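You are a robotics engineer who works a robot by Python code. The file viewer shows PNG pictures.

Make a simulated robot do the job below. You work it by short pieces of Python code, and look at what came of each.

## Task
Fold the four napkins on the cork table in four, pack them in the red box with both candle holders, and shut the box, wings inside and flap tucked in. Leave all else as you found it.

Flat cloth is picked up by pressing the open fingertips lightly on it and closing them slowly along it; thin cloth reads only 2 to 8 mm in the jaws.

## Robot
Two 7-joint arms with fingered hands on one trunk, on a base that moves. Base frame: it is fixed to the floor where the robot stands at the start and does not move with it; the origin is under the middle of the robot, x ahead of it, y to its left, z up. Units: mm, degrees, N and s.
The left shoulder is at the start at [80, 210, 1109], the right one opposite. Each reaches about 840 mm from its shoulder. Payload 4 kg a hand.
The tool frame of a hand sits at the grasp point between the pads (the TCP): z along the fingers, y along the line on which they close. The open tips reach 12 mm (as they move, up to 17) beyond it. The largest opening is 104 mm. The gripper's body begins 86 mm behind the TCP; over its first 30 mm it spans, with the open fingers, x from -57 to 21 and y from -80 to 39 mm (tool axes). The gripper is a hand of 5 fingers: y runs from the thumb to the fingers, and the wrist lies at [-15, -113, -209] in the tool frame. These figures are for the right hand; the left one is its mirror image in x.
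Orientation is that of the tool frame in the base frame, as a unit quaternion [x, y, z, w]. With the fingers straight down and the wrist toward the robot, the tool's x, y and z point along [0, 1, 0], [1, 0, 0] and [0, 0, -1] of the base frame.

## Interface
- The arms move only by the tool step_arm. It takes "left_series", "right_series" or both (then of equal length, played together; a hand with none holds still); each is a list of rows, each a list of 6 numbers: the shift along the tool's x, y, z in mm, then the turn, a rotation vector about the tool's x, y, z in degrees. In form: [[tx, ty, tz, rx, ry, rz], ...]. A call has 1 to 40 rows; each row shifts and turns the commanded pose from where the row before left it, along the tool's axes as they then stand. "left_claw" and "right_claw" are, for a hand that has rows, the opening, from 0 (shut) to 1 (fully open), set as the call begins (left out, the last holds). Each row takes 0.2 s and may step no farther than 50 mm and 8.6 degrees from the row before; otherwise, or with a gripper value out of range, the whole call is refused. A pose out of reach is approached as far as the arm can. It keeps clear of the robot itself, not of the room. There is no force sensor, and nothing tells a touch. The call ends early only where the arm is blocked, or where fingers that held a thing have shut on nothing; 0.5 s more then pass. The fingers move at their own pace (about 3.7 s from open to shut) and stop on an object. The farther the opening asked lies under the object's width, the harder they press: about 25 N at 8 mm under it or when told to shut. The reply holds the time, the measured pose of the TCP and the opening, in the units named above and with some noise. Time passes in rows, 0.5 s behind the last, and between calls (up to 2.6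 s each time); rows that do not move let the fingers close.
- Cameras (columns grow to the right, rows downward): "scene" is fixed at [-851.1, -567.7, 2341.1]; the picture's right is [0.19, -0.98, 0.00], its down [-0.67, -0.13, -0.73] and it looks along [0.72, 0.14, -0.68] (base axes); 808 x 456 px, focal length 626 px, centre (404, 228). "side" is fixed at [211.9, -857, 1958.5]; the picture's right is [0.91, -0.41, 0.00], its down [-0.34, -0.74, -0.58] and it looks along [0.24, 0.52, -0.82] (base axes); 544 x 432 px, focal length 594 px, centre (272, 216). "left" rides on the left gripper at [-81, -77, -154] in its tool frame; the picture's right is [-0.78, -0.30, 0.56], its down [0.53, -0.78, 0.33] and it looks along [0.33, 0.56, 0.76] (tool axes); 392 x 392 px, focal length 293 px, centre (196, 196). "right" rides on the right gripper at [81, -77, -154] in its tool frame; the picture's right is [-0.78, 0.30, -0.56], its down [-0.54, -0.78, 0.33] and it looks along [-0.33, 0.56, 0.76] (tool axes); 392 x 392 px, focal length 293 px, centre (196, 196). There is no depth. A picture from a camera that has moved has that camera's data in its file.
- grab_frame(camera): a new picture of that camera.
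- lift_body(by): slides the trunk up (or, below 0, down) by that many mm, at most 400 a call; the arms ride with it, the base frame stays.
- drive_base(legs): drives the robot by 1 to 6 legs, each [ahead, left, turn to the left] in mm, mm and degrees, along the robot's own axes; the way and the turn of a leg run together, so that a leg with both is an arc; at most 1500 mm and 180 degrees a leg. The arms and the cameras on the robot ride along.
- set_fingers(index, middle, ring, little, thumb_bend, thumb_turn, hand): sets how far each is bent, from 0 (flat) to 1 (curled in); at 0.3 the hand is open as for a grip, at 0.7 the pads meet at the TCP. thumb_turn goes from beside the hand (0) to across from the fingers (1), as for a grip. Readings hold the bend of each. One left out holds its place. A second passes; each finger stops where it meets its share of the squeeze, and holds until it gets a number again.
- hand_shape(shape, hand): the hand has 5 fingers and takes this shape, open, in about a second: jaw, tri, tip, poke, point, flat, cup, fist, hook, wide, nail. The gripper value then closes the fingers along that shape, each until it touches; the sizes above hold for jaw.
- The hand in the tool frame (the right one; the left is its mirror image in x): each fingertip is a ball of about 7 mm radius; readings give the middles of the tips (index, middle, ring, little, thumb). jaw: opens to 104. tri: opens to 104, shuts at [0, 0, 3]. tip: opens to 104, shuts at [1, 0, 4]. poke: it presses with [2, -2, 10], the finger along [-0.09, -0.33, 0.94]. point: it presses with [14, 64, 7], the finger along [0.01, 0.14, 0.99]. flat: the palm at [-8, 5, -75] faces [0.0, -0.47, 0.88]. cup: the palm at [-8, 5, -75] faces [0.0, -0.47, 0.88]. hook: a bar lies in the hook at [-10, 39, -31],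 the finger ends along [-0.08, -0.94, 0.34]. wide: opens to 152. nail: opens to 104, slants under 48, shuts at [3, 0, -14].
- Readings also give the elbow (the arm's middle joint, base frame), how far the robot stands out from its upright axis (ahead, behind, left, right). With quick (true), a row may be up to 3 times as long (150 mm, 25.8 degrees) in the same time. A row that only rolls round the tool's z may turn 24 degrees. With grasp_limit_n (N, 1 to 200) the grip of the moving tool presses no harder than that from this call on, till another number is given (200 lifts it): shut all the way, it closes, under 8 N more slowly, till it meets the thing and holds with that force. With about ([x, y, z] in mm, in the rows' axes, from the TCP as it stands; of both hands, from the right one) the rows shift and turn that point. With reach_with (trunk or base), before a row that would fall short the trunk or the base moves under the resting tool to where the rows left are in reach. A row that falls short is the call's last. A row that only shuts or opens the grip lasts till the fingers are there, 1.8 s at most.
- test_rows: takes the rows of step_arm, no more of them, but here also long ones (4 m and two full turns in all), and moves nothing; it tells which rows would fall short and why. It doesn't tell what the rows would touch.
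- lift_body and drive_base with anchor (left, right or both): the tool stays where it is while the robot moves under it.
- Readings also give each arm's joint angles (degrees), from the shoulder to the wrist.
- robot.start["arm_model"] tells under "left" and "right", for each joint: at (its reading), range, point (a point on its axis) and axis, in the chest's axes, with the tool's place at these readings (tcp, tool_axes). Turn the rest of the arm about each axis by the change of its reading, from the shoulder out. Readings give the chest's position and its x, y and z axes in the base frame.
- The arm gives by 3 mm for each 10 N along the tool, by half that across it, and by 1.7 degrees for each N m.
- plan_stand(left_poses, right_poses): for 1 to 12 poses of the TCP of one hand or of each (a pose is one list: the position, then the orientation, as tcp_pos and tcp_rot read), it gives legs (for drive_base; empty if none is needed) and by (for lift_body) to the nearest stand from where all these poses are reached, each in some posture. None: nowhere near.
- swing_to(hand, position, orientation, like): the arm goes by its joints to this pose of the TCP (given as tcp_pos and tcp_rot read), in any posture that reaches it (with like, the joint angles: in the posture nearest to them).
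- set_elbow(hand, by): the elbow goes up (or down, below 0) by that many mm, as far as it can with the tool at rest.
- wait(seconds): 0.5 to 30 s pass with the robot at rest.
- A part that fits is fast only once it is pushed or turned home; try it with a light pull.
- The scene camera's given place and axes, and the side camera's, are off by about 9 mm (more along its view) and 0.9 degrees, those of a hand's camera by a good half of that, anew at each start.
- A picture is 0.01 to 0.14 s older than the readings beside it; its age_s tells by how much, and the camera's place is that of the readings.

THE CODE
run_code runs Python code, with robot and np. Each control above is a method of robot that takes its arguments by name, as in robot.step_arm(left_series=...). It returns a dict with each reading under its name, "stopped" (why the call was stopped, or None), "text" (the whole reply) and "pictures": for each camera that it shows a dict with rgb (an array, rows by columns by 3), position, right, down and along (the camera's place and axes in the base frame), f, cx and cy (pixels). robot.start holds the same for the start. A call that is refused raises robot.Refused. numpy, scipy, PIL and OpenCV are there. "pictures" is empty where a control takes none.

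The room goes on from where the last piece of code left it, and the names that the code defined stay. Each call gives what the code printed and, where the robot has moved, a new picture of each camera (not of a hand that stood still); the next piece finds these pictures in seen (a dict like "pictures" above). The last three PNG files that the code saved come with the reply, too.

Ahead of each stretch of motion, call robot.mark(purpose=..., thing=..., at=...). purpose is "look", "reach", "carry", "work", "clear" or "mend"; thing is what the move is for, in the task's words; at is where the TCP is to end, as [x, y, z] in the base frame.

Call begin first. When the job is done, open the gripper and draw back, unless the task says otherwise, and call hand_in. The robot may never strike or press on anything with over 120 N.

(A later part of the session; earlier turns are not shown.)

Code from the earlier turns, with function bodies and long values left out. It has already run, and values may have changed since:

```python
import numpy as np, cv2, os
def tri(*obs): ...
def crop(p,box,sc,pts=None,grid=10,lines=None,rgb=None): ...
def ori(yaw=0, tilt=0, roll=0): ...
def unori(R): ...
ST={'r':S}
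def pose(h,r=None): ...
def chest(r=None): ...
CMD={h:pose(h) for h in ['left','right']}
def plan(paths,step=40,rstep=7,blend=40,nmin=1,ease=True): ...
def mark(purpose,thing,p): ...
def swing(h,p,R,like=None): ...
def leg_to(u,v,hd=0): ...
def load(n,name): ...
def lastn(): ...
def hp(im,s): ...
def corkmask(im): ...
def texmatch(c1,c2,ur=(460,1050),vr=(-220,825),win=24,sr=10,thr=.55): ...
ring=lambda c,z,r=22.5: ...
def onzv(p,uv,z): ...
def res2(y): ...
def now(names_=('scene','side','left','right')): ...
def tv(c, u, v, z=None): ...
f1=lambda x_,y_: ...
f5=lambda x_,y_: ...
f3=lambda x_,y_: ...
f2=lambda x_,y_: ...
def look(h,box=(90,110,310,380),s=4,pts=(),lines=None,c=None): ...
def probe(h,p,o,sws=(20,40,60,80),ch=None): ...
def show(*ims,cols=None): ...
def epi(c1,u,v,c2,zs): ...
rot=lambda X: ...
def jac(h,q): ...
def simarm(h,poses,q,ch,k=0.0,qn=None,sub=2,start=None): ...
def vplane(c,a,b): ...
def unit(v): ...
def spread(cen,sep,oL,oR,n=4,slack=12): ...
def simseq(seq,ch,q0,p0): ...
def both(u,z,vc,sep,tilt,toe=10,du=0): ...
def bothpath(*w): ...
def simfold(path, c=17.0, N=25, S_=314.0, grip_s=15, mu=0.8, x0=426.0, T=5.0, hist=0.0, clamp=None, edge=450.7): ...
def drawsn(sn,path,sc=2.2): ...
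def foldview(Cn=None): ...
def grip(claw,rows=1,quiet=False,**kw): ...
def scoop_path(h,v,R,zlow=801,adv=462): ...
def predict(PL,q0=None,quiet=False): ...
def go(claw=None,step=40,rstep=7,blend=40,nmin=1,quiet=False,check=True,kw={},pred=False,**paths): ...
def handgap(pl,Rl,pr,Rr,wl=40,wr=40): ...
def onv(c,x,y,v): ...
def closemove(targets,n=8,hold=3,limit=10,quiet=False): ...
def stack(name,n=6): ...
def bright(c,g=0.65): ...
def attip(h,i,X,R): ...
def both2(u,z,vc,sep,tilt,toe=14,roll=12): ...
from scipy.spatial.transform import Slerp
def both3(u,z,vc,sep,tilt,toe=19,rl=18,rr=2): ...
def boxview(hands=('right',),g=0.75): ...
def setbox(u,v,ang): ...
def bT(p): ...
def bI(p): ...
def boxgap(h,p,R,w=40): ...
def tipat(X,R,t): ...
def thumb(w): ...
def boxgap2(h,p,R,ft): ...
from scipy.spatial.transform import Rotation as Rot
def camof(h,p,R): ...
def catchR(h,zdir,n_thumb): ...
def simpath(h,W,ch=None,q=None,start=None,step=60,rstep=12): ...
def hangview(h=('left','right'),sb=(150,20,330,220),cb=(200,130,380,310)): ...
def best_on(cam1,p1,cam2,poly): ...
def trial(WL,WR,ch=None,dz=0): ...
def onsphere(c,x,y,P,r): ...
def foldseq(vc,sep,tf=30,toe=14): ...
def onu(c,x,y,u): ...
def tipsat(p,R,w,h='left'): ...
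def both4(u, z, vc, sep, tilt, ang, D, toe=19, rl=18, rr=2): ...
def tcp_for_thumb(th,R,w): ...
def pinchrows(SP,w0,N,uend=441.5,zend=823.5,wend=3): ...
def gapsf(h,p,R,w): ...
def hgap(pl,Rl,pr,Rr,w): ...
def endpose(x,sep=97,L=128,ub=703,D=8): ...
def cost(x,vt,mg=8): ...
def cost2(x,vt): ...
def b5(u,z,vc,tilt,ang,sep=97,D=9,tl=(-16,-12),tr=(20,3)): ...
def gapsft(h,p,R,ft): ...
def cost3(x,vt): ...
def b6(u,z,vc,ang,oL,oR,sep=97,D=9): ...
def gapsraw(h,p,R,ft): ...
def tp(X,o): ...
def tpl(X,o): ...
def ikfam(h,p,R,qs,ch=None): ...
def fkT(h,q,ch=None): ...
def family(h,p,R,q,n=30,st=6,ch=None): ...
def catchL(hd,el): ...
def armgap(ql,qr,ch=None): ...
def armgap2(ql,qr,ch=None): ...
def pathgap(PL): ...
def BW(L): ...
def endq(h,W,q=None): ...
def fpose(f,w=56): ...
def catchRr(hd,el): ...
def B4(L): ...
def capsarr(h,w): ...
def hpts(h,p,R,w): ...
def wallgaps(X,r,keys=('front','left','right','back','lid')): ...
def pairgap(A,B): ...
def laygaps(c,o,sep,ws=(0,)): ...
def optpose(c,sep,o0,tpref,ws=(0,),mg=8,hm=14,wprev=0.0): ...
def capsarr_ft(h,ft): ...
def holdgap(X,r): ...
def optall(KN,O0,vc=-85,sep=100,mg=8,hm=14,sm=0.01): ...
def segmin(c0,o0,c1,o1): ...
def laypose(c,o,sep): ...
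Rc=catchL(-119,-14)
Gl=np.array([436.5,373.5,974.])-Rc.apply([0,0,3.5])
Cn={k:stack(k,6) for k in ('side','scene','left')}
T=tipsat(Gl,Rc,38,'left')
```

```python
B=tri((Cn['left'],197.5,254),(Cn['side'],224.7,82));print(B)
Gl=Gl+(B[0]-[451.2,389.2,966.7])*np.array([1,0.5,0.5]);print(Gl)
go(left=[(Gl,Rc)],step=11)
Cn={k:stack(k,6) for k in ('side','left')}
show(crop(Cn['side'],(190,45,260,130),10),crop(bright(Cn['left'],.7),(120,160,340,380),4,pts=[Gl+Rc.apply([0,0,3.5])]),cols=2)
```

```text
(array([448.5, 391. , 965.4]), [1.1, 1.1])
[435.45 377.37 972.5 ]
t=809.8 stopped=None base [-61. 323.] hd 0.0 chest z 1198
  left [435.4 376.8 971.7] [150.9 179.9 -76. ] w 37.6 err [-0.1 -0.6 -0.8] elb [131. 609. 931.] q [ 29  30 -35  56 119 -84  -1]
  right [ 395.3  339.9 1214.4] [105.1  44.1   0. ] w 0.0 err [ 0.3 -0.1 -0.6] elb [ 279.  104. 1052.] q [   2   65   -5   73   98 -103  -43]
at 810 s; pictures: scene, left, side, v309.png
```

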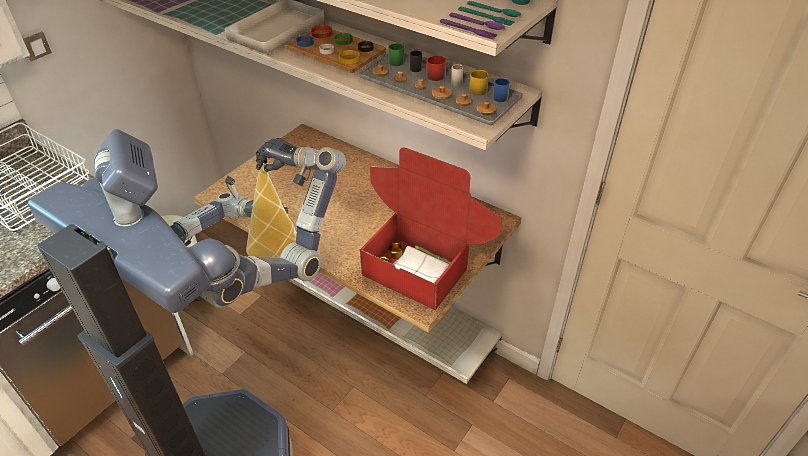

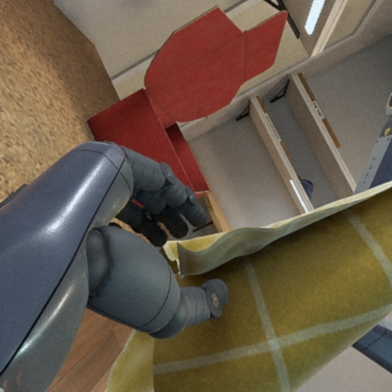

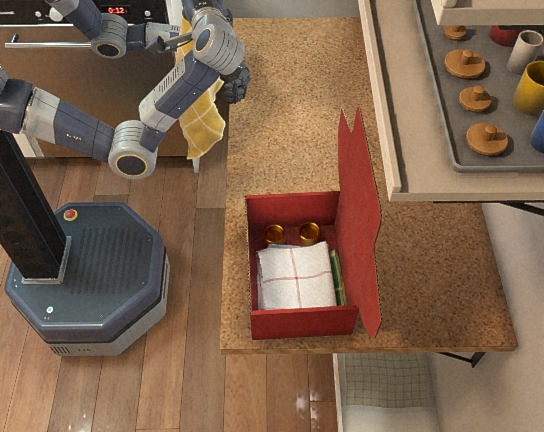

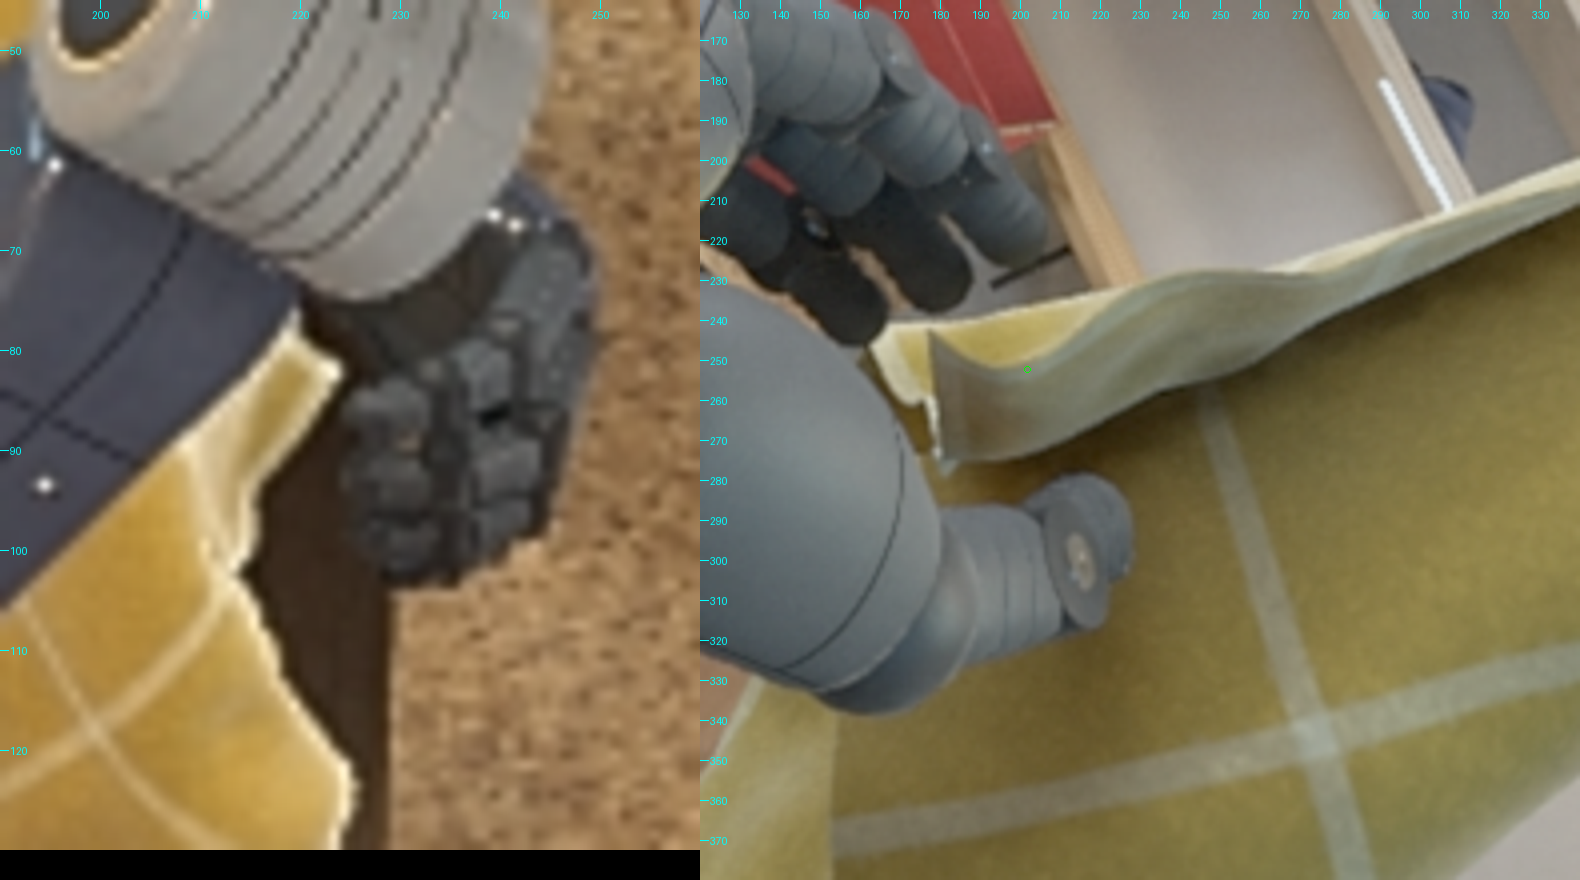

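```python
closemove({'left':(Gl,Rc)},n=7,hold=3,limit=10)
Cn={k:stack(k,4) for k in ('side','left')}
show(crop(Cn['side'],(190,45,260,130),10),crop(bright(Cn['left'],.7),(120,160,340,380),4),cols=2)
# swap plan
PR,RR=CMD['right'];PLf,RL=CMD['left']
RLe=ori(15,32,15);slL=Slerp([0,1],Rot.concatenate([RL,RLe]));RRe=ori(20,30,25);slR=Slerp([0,1],Rot.concatenate([RR,RRe]))
WL=[((432,410,1020),slL(0.3)),((428,400,1100),slL(0.65)),((430,330,1172),RLe)]
WR=[((400,265,1180),slR(0.35)),((405,190,1120),slR(0.7)),((405,130,1050),RRe)]
PL=plan(dict(left=WL,right=WR));predict(PL);pathgap(PL)
print([round(np.linalg.norm(a[0]-b[0])) for a,b in zip(PL['left'],PL['right'])])
```

```text
t=813.2 stopped=None base [-61. 323.] hd 0.0 chest z 1198
  left [435.3 377.1 971.8] [150.9 179.9 -76. ] w 0.0 err [-0.1 -0.3 -0.7] elb [131. 609. 931.] q [ 29  30 -34  56 119 -84  -1]
  right [ 395.3  340.  1214.4] [105.1  44.1   0. ] w 0.0 err [ 0.3 -0.  -0.6] elb [ 279.  104. 1052.] q [   2   65   -5   73   98 -103  -43]
 pred left q [  -1  106  -84   98   38 -115   82] elb [ 307.  552. 1274.] counter gap 137 table/box gap 245 margins [61 18 63 28 48  0 90] max j6 -74 min j2 29
 pred right q [ 26  19   2 123  52 -89  -5] elb [ 89.  82. 908.] counter gap 720 table/box gap 131 margins [ 81  61 142  24  67  12 130] max j6 -89 min j2 19
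[366, 371, 375, 373, 369, 362, 354, 344, 327, 305, 283, 260, 235, 210, 185, 159, 133, 107, 83, 66, 62] worst pair (9, 9)
[244, 236, 228, 222, 217, 213, 209, 206, 203, 201, 201, 202, 204, 206, 208, 210, 214, 219, 226, 232, 236]
at 813 s; pictures: scene, left, side, v310.png
```

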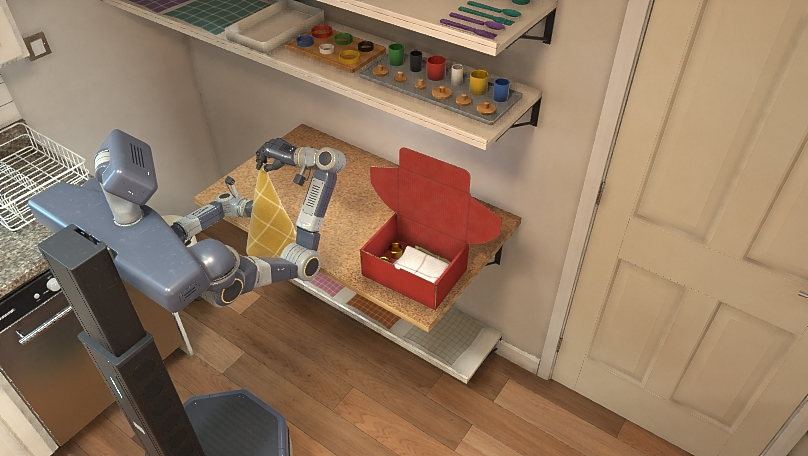

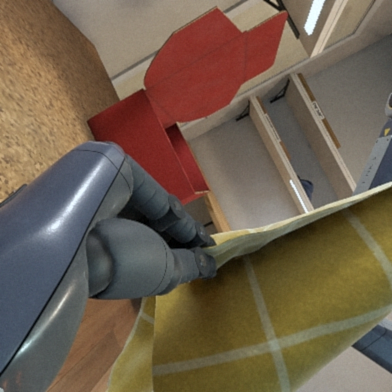

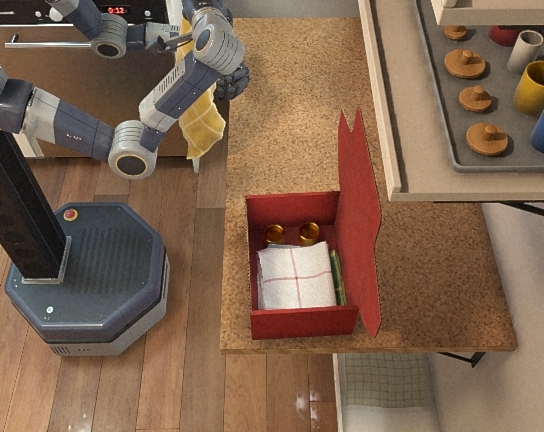

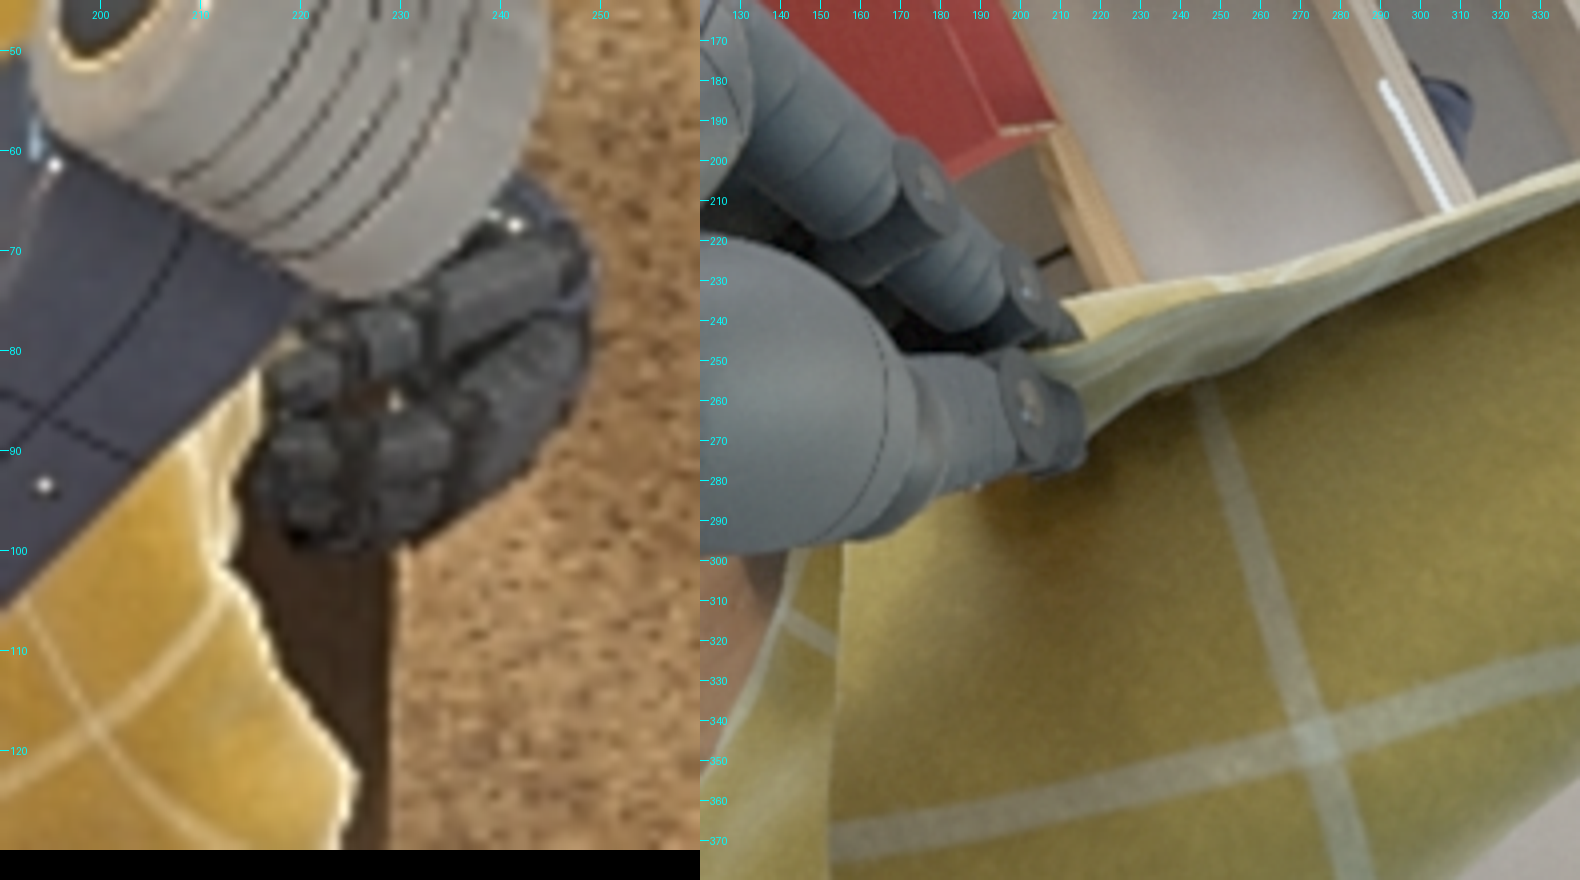

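```python
q0={h:np.array(ST['r'][h+'_joint angles']) for h in ('left','right')};p0=dict(CMD)
for Pe,oe in [((450,290,1180),(32,40,25)),((460,260,1180),(26,40,25)),((460,280,1180),(25,40,35))]:
    RLe=ori(*oe);slL=Slerp([0,1],Rot.concatenate([RL,ori(0,42,0)]));RRe=catchRr(35,28);slR=Slerp([0,1],Rot.concatenate([RR,RRe]))
    print(Pe,oe)
    simseq([('swap',dict(left=[((420,410,1015),slL(0.15)),((415,425,1070),slL(0.3))],right=[((400,270,1180),slR(0.1)),((400,205,1100),slR(0.25))])),
            ('lift',dict(left=[((425,420,1095),slL(0.7)),((440,370,1135),slL(1)),(Pe,RLe)],right=[((395,160,1060),slR(0.5)),((385,130,1010),slR(0.8)),((375,130,975),RRe)]))],chest(),q0,p0)
print(np.round(unori(RRe)))
```

```text
(450, 290, 1180) (32, 40, 25)
swap     left  q [ 48  31 -37  99  89 -76  22] elb [101 646 931] minz 923 maxv 646 marg [ 59  93 110  48  48  33 150] j6max -76 j2min 27
swap     right q [ 18  33   6  91  96 -99 -37] elb [158  72 936] minz 936 maxv 100 marg [ 89  61 141  56  66  12 130] j6max -99 j2min 33
lift     left  q [ -33   72  -44   71  -46 -115   32] elb [ 263  398 1094] minz 931 maxv 666 marg [ 58  51  83  18  77   0 117] j6max -72 j2min 31
lift     right q [ 29 -25 -21 135   2 -43  61] elb [-112  180  935] minz 898 maxv 180 marg [ 78  41 126  12  69  17 111] j6max -41 j2min -25
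(460, 260, 1180) (26, 40, 25)
swap     left  q [ 48  31 -37  99  89 -76  22] elb [101 646 931] minz 923 maxv 646 marg [ 59  93 110  48  48  33 150] j6max -76 j2min 27
swap     right q [ 18  33   6  91  96 -99 -37] elb [158  72 936] minz 936 maxv 100 marg [ 89  61 141  56  66  12 130] j6max -99 j2min 33
lift     left  q [ -30   78  -55   68  -28 -115   41] elb [ 280  408 1127] minz 931 maxv 666 marg [ 58  46  82  18  77   0 117] j6max -72 j2min 31
lift     right q [ 29 -25 -21 135   2 -43  62] elb [-113  179  935] minz 898 maxv 179 marg [ 78  41 126  12  69  17 110] j6max -41 j2min -25
(460, 280, 1180) (25, 40, 35)
swap     left  q [ 48  31 -37  99  89 -76  22] elb [101 646 931] minz 923 maxv 646 marg [ 59  93 110  48  48  33 150] j6max -76 j2min 27
swap     right q [ 18  33   6  91  96 -99 -37] elb [158  72 936] minz 936 maxv 100 marg [ 89  61 141  56  66  12 130] j6max -99 j2min 33
lift     left  q [ -27   78  -57   71  -28 -115   31] elb [ 285  420 1126] minz 931 maxv 666 marg [ 58  45  82  18  77   0 118] j6max -72 j2min 31
lift     right q [ 29 -25 -21 135   2 -43  61] elb [-112  180  935] minz 898 maxv 180 marg [ 78  41 126  12  69  17 111] j6max -41 j2min -25
[-55.   0.  62.]
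at 813 s; pictures: none, as the robot has not moved
```

```python
RLe=ori(27,45,25);slL=Slerp([0,1],Rot.concatenate([RL,ori(0,44,0)]));RRe=catchRr(45,28);slR=Slerp([0,1],Rot.concatenate([RR,RRe]))
mark('carry','yellow napkin',(415,425,1070))
go(left=[((420,410,1015),slL(0.15)),((415,425,1070),slL(0.3))],right=[((400,270,1180),slR(0.1)),((400,205,1100),slR(0.25))],step=30,quiet=True)
mark('carry','yellow napkin',(455,275,1180))
paths=dict(left=[((415,427,1076),slL(0.36)),((420,425,1100),slL(0.7)),((430,375,1140),slL(1)),((440,280,1180),RLe)],
           right=[((400,203,1096),slR(0.28)),((410,150,1075),slR(0.55)),((420,105,1040),slR(0.8)),((425,85,1010),RRe)])
PL=plan(paths,[1.5,30,35,35],7,4,1);predict(PL);pathgap(PL)
go(**paths,claw={'right':0.38},step=[1.5,30,35,35],blend=4)
Cn=hangview()
```

```text
pred left q [ -30   70  -50   78  -43 -115   32] elb [ 267.  413. 1085.] counter gap 149 table/box gap 215 margins [ 58  53  82  16  76   0 119] max j6 -72 min j2 30
 pred right q [ 16   1   9 126  29 -65  47] elb [  2. 122. 898.] counter gap 685 table/box gap 212 margins [ 85  67 134  21  69  14 125] max j6 -64 min j2 1
[389, 389, 389, 389, 389, 389, 388, 388, 375, 355, 330, 300, 271, 242, 214, 185, 147, 109, 72, 42, 24, 20] worst pair (9, 9)
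t=821.8 stopped=None base [-61. 323.] hd 0.0 chest z 1197
  left [ 440.1  280.4 1179.3] [26.7 45.  25. ] w 0.0 err [ 0.1  0.4 -0.7] elb [ 240.  395. 1054.] q [ -34   64  -39   80  -55 -115   26]
  right [ 424.2   84.9 1009.8] [-44.9   0.2  62. ] w 40.1 err [-0.8 -0.1 -0.2] elb [ -1. 121. 897.] q [ 15   0   8 127  29 -65  48]
at 822 s; pictures: scene, right, left, side, v311.png
```

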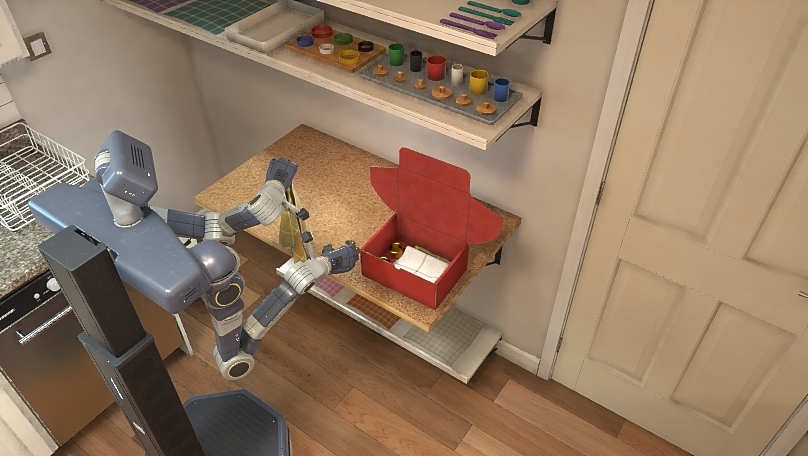

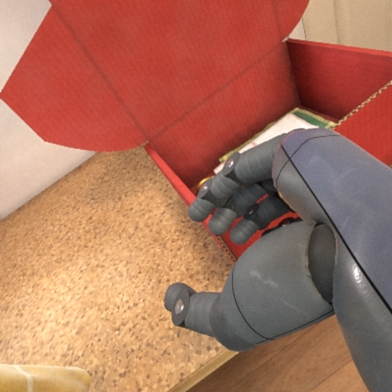

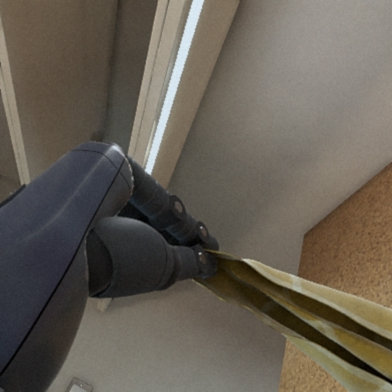

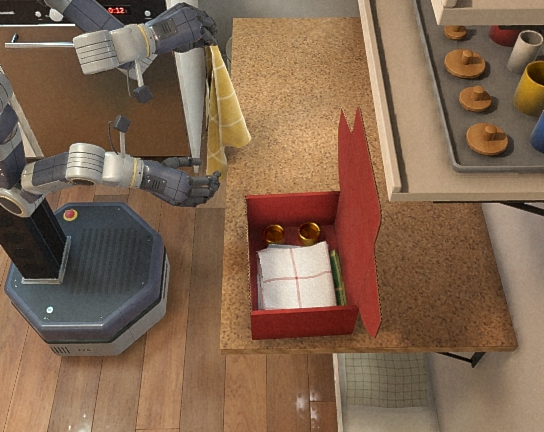

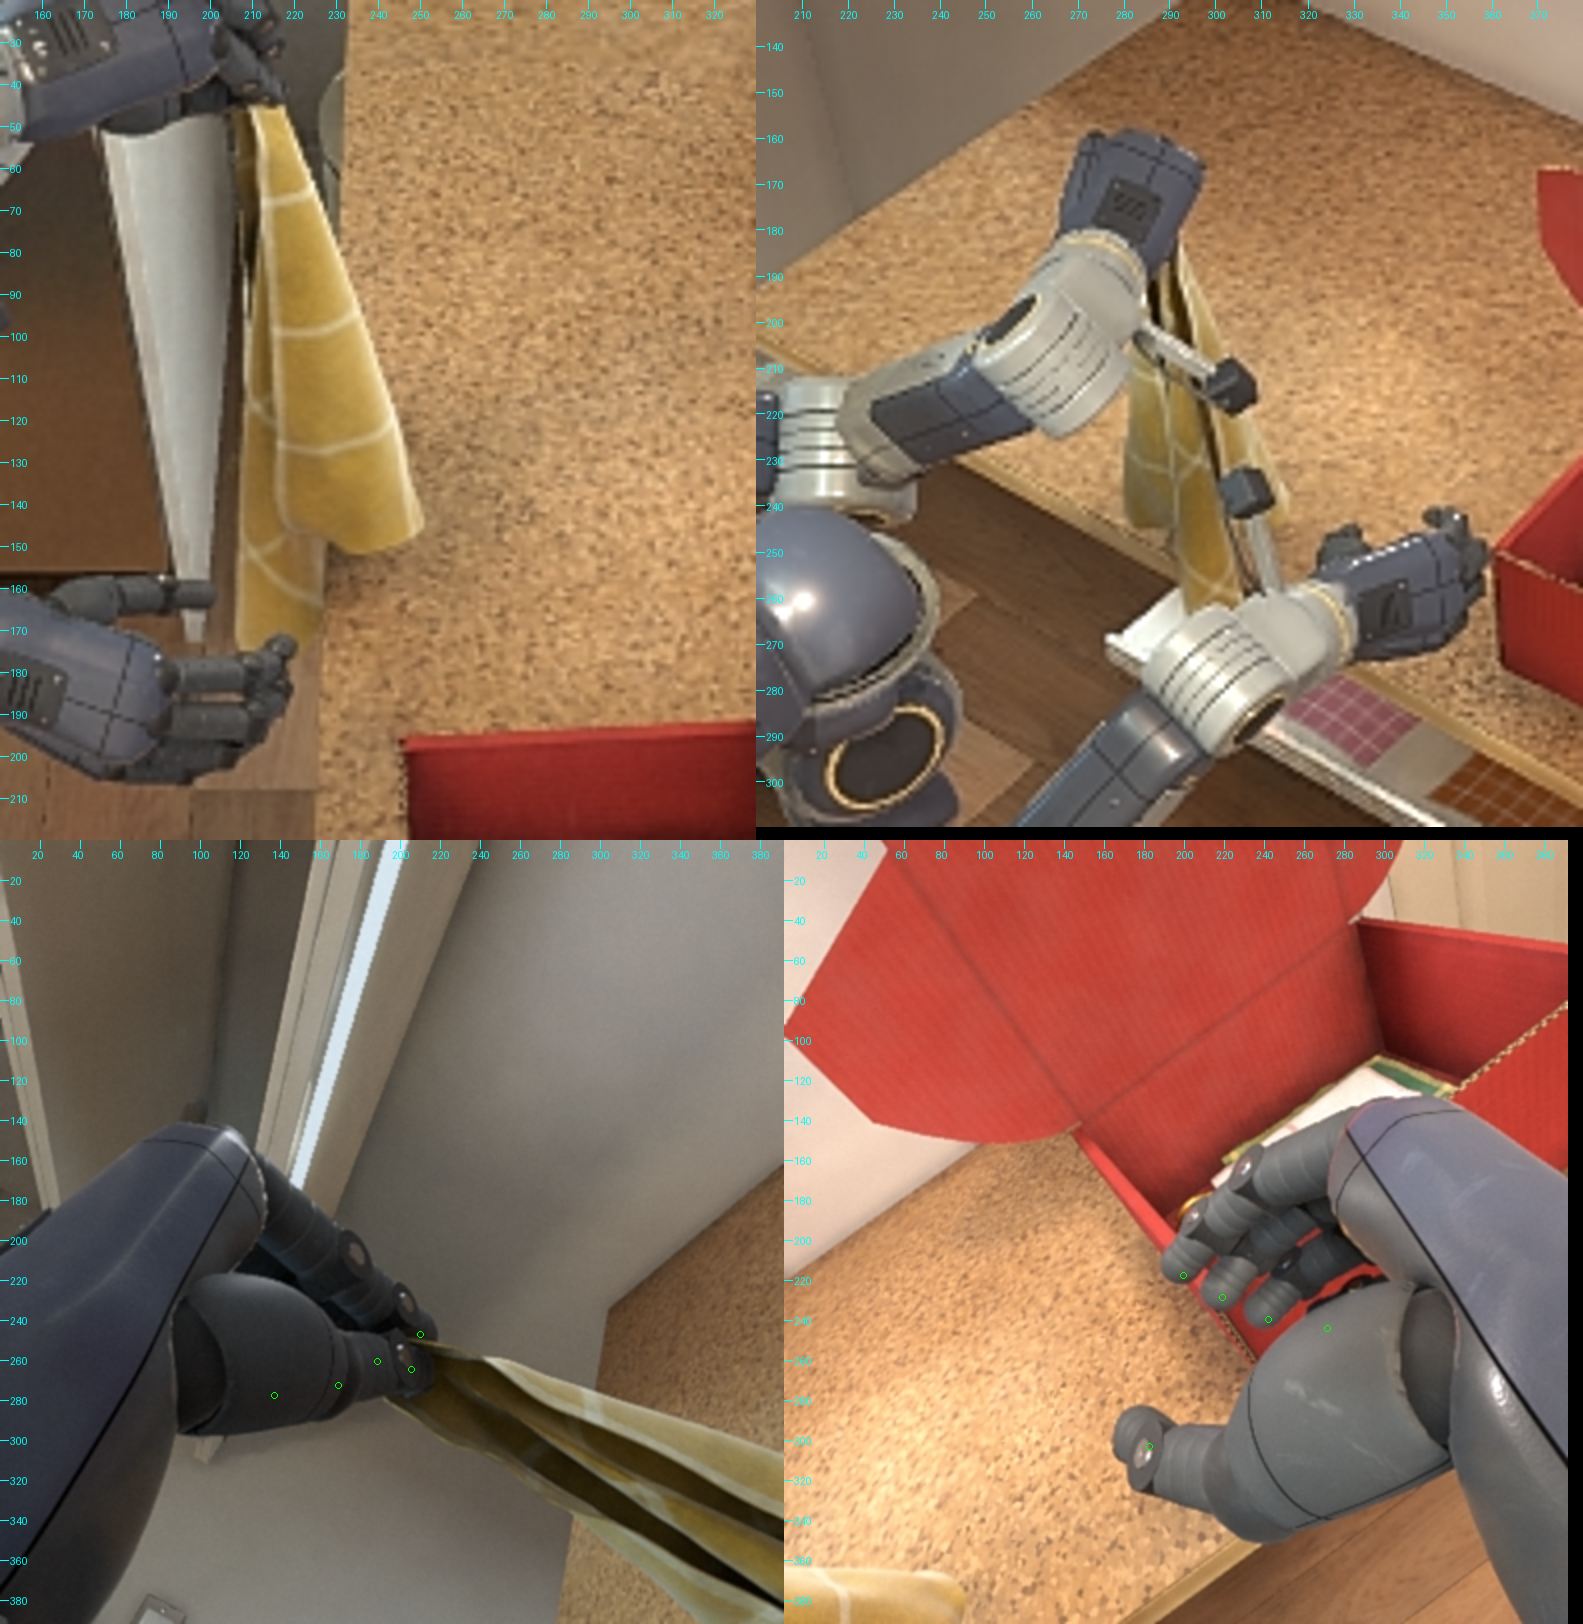

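```python
Cn={k:stack(k,6) for k in ('side','scene','left','right')}
show(crop(Cn['side'],(160,30,270,190),5.6),crop(Cn['scene'],(245,160,335,290),7),crop(bright(Cn['right'],.8),(0,100,300,392),2.6),cols=3)
```

```text
scaled 0.982
at 824 s; pictures: v312.png
```

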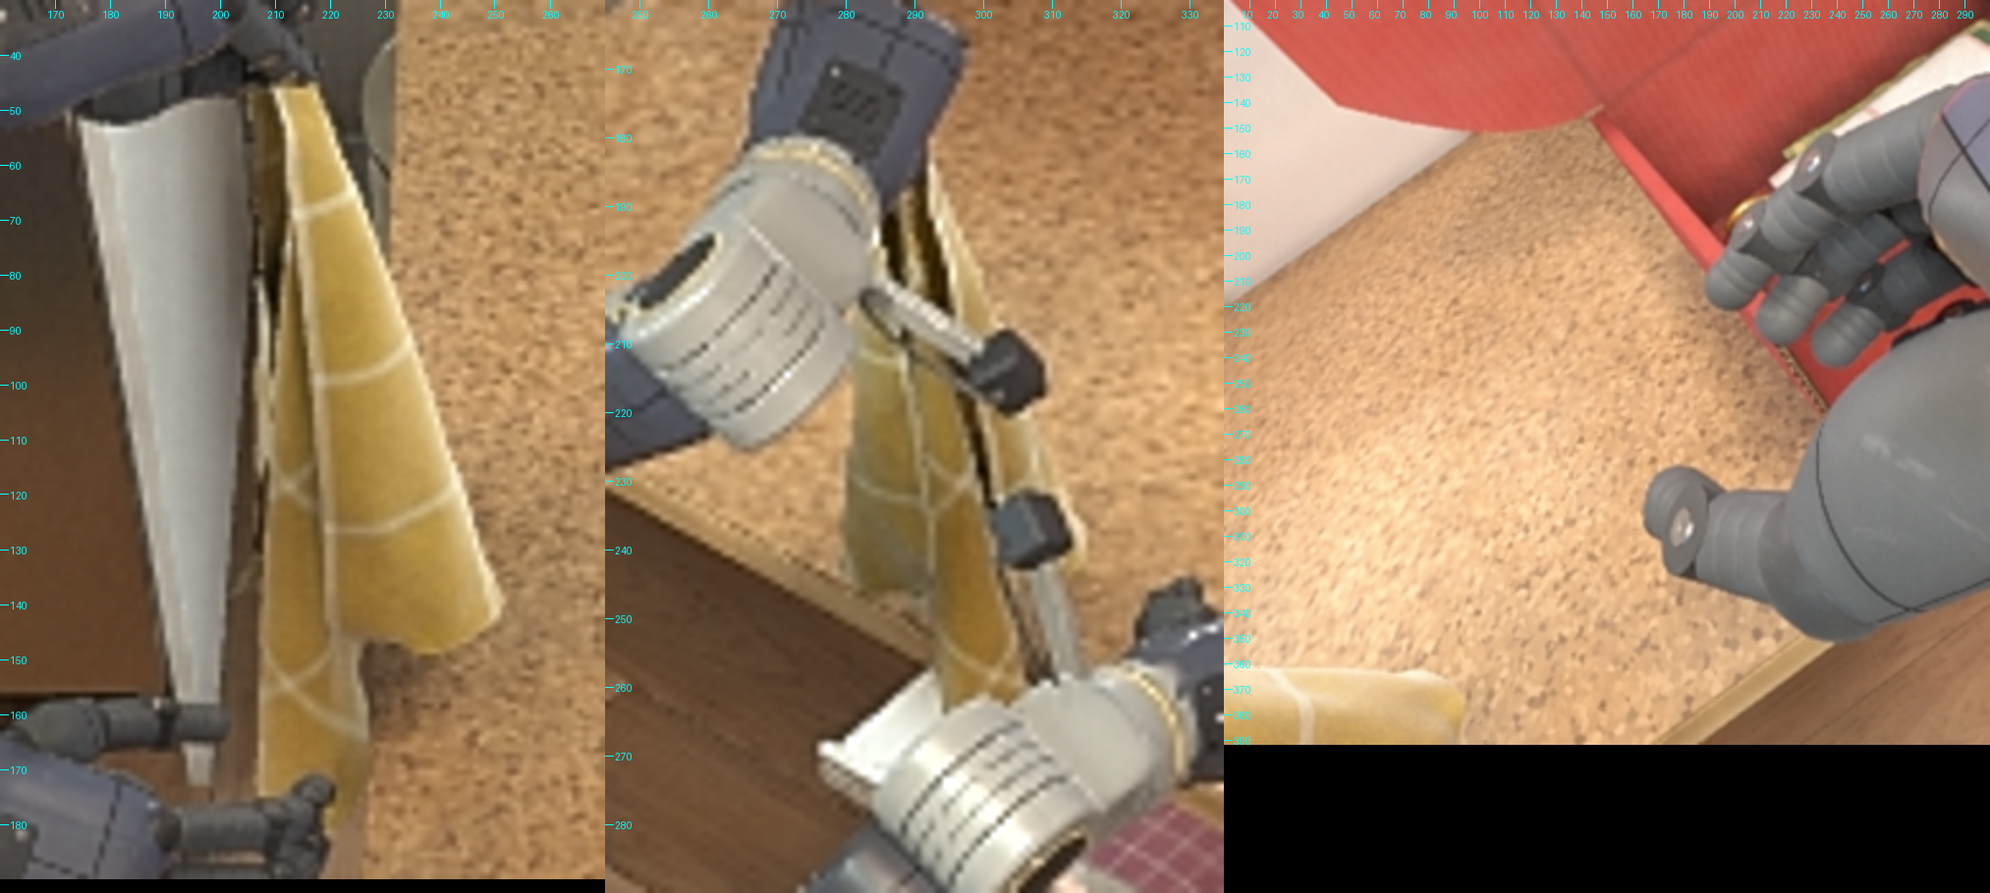

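```python
show(crop(Cn['side'],(195,90,260,185),10),crop(Cn['scene'],(270,195,325,275),12),crop(bright(Cn['left'],.7),(190,230,392,392),3.4),cols=3)
```

```text
scaled 0.997
at 824 s; pictures: v313.png
```

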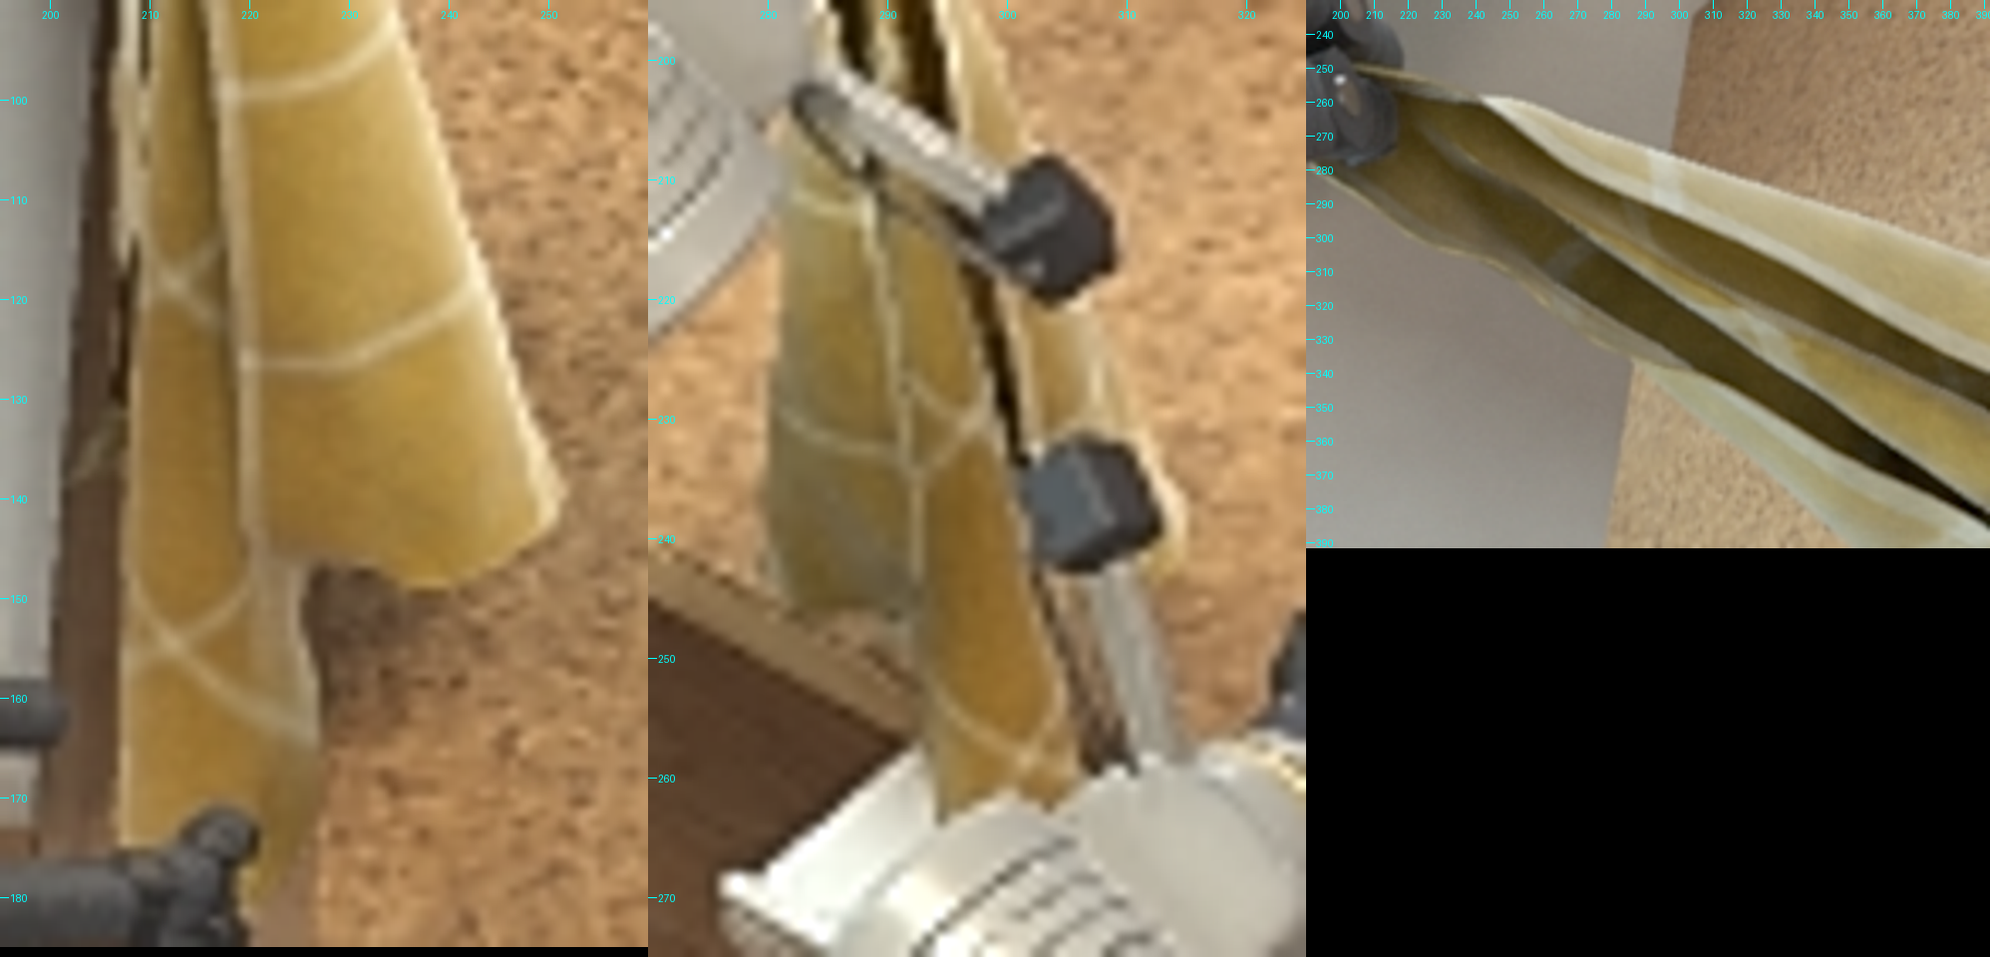

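```python
PLf=pose('left')[0]
print('s3',tri((Cn['side'],219.3,126),(Cn['scene'],301.5,231)))
print('corner sphere',onsphere(Cn['side'],220,143.5,PLf,295))
print('s1',tri((Cn['side'],213.5,69),(Cn['left'],297,291)))
print('ridge1',tri((Cn['side'],211.5,118.5),(Cn['scene'],295.5,231.5)),'ridge2',tri((Cn['side'],212,154),(Cn['scene'],301.5,258.5)))
print('far',tri((Cn['side'],251.5,139),(Cn['scene'],314.5,237.5)),tri((Cn['side'],238,148.5),(Cn['scene'],313,243)))
print('left wing',tri((Cn['side'],201.5,138.5),(Cn['scene'],292,250)))
A=np.array([436,256,888.])
for hd,el in [(0,28),(10,28),(20,28),(30,28),(10,10),(20,10),(0,10)]:
    Rc=catchRr(hd,el);Gr=A+Rc.apply([14,0,12]);pre=Gr-Rc.apply([0,0,60])
    PL=plan(dict(right=[((385,170,960),catchRr((hd+45)/2,el)),(pre,Rc),(Gr,Rc)]))
    o=simarm('right',PL['right'],ST['r']['right_joint angles'],chest())
    print(hd,el,[armgap2(ST['r']['left_joint angles'],a[0])[0] for a in o],o[-1][0].round(),o[-1][1].round(),'j6max',round(max(a[0][5] for a in o)))
```

```text
s3 (array([441.8, 255. , 960.9]), [3.1, 3.1])
corner sphere [array([ 470.,  -13., 1196.]), array([437., 266., 885.])]
s1 (array([ 440.1,  265. , 1117.1]), [0.7, 0.7])
ridge1 (array([424. , 265.2, 970.5]), [0.1, 0.1]) ridge2 (array([417. , 250.6, 863.1]), [0.6, 0.6])
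far (array([511.7, 280.1, 874.4]), [6.4, 6.4]) (array([480.5, 253.6, 880.4]), [0.3, 0.3])
left wing (array([395.7, 262.8, 909.5]), [2.3, 2.3])
0 28 [22, 28, 39, 22, 13, 0, -36, -54, -43, -35] [  -8.   22.  -51.   85.  -52. -103.  158.] [118. 113. 914.] j6max -50
10 28 [22, 32, 39, 21, 9, 0, -25, -25, -22] [  1.  15. -54.  93. -56. -90. 150.] [ 80.  97. 904.] j6max -48
20 28 [23, 34, 42, 25, 12, 10, 2, 1] [  9.   6. -54.  99. -58. -73. 141.] [ 32.  95. 897.] j6max -46
30 28 [24, 34, 46, 33, 27, 29, 35, 32] [ 13.  -2. -47. 104. -54. -55. 129.] [-12. 106. 898.] j6max -43
10 10 [29, 44, 65, 65, 60, 43, 40, 35, 31, 24] [ 87. -66. -51.  87. -32.  33.  58.] [ -12.  393. 1086.] j6max 34
20 10 [30, 48, 70, 73, 65, 50, 37, 39, 40] [ 79. -57. -56.  93. -33.  20.  68.] [ -50.  365. 1045.] j6max 20
0 10 [28, 41, 62, 60, 55, 43, 52, 44, 24, 20, 10] [ 90. -66. -55.  79. -14.  43.  41.] [  -1.  393. 1086.] j6max 44
at 824 s; pictures: none, as the robot has not moved
```

```python
fam=family('left',*CMD['left'],ST['r']['left_joint angles'],n=30,st=8)
Rs={}
for hd,el,z in [(20,28,900),(20,28,975),(30,25,900),(30,25,975),(10,28,900)]:
    Rc=catchRr(hd,el);Gr=np.array([450,256,z]);pre=Gr-Rc.apply([0,0,60])
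    PL=plan(dict(right=[((385,170,970),catchRr((hd+45)/2,el)),(pre,Rc),(Gr,Rc)]))
    Rs[hd,el,z]=simarm('right',PL['right'],ST['r']['right_joint angles'],chest())
print(list(Rs))
for i,q,e in fam[::2]:
    print(i,q.round().astype(int),e.round(),[min(armgap2(q,a[0])[0] for a in o[3:]) for o in Rs.values()])
print([ (k,o[-1][0].round()) for k,o in Rs.items()])
print(fkT('left',ST['r']['left_joint angles'])[2][5].round(),camof('left',*pose('left'))['position'].round())
```

```text
[(20, 28, 900), (20, 28, 975), (30, 25, 900), (30, 25, 975), (10, 28, 900)]
-29 [ -98   92   82   79 -164  -52   48] [ -44.  240. 1204.] [71, 48, 62, 47, 66]
-27 [ -98   92   82   79 -164  -52   48] [ -44.  240. 1204.] [71, 48, 62, 47, 66]
-25 [ -98   92   82   79 -164  -52   48] [ -44.  240. 1203.] [71, 48, 61, 47, 66]
-23 [ -97   86   74   79 -152  -54   41] [ -37.  240. 1171.] [48, 48, 37, 43, 50]
-21 [ -95   80   67   79 -142  -57   35] [ -25.  242. 1139.] [31, 34, 20, 27, 33]
-19 [ -92   75   59   79 -131  -61   30] [  -9.  248. 1109.] [25, 26, 15, 21, 27]
-17 [ -88   70   50   79 -122  -66   25] [  12.  257. 1081.] [27, 6, 21, 10, 21]
-15 [ -83   65   40   79 -113  -72   22] [  36.  269. 1058.] [8, -14, 13, -7, 3]
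-13 [ -77   62   30   79 -105  -78   20] [  63.  283. 1039.] [-11, -34, 4, -22, -17]
-11 [-71  59  19  79 -97 -84  19] [  91.  298. 1027.] [-26, -52, -3, -32, -36]
-9 [-64  58   9  79 -90 -90  19] [ 120.  315. 1020.] [-38, -62, -7, -43, -49]
-7 [-57  57  -2  79 -83 -96  19] [ 148.  332. 1018.] [-46, -65, -9, -45, -67]
-5 [ -50   58  -13   79  -75 -101   20] [ 176.  350. 1022.] [-45, -70, -3, -36, -75]
-3 [ -44   60  -24   79  -68 -107   22] [ 203.  367. 1031.] [-30, -66, 9, -26, -68]
-1 [ -38   63  -34   79  -59 -112   25] [ 228.  385. 1045.] [-10, -51, 25, -12, -42]
0 [ -35   65  -39   79  -55 -115   27] [ 240.  393. 1055.] [2, -40, 30, -10, -28]
2 [ -35   65  -39   79  -55 -115   27] [ 241.  394. 1055.] [3, -40, 30, -10, -27]
4 [ -35   65  -39   79  -55 -115   27] [ 241.  394. 1055.] [3, -40, 30, -10, -27]
6 [ -35   65  -39   79  -55 -115   27] [ 241.  394. 1055.] [3, -40, 30, -10, -27]
8 [ -35   65  -39   79  -55 -115   27] [ 241.  394. 1055.] [3, -40, 30, -10, -27]
10 [ -35   65  -39   79  -55 -115   27] [ 241.  394. 1055.] [3, -40, 30, -10, -27]
12 [ -35   65  -39   79  -55 -115   27] [ 241.  394. 1055.] [3, -40, 30, -10, -27]
14 [ -35   65  -39   79  -55 -115   27] [ 241.  394. 1055.] [3, -40, 30, -10, -27]
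16 [ -35   65  -39   79  -55 -115   27] [ 241.  394. 1055.] [3, -40, 30, -10, -27]
18 [ -35   65  -39   79  -55 -115   27] [ 241.  394. 1055.] [3, -40, 30, -10, -27]
20 [ -35   65  -39   79  -55 -115   27] [ 241.  394. 1055.] [3, -40, 30, -10, -27]
22 [ -35   65  -39   79  -55 -115   27] [ 241.  394. 1055.] [3, -40, 30, -10, -27]
24 [ -35   65  -39   79  -55 -115   27] [ 241.  394. 1055.] [3, -40, 30, -10, -27]
26 [ -35   65  -39   79  -55 -115   27] [ 241.  394. 1055.] [3, -40, 30, -10, -27]
28 [ -35   65  -39   79  -55 -115   27] [ 241.  394. 1055.] [3, -40, 30, -10, -27]
[((20, 28, 900), array([  6.,   4., -49., 101., -58., -72., 139.])), ((20, 28, 975), array([ -1.,  12., -45., 110., -51., -84., 129.])), ((30, 25, 900), array([ 22.,  -7., -52., 105., -57., -49., 129.])), ((30, 25, 975), array([ 10.,   3., -45., 115., -47., -65., 120.])), ((10, 28, 900), array([ -2.,  13., -50.,  94., -57., -89., 149.]))]
[ 241.  167. 1249.] [ 338.  121. 1194.]
at 824 s; pictures: none, as the robot has not moved
```

```python
Rc=catchRr(32,24)
pre=tcp_for_thumb((400,222,925),Rc,40);print(pre.round())
PL=plan(dict(right=[((400,140,965),catchRr(42,26)),(pre,Rc)]))
o=simarm('right',PL['right'],ST['r']['right_joint angles'],chest());print([armgap2(ST['r']['left_joint angles'],a[0])[0] for a in o])
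mark('reach','yellow napkin',(452,255,903))
go(right=[((400,140,965),catchRr(42,26)),(pre,Rc)],step=30,pred=True)
Cn={k:stack(k,6) for k in ('side','scene','left','right')}
show(crop(Cn['side'],(185,80,265,190),8),crop(Cn['scene'],(265,190,335,280),9),crop(bright(Cn['right'],.8),(0,130,280,392),3.2),cols=3)
```

```text
[412. 197. 926.]
[27, 37, 57, 61, 56, 56]
 pred right q [ 21 -21 -34 119 -40 -33 104] elb [-104.  149.  924.] counter gap 659 table/box gap 392 margins [ 86  45 113  19 124  53  68] max j6 -33 min j2 -21
t=825.5 stopped=None base [-61. 323.] hd 0.0 chest z 1198
  left [ 439.8  280.6 1179.2] [26.7 45.  25. ] w 0.0 err [-0.2  0.6 -0.8] elb [ 240.  395. 1054.] q [ -34   64  -39   80  -55 -115   26]
  right [411.6 196.9 926.6] [-57.4   0.5  66. ] w 40.1 err [-0.5  0.3  0.2] elb [-109.  158.  927.] q [ 25 -23 -36 119 -40 -32 103]
scaled 0.919
at 826 s; pictures: scene, right, side, v314.png
```

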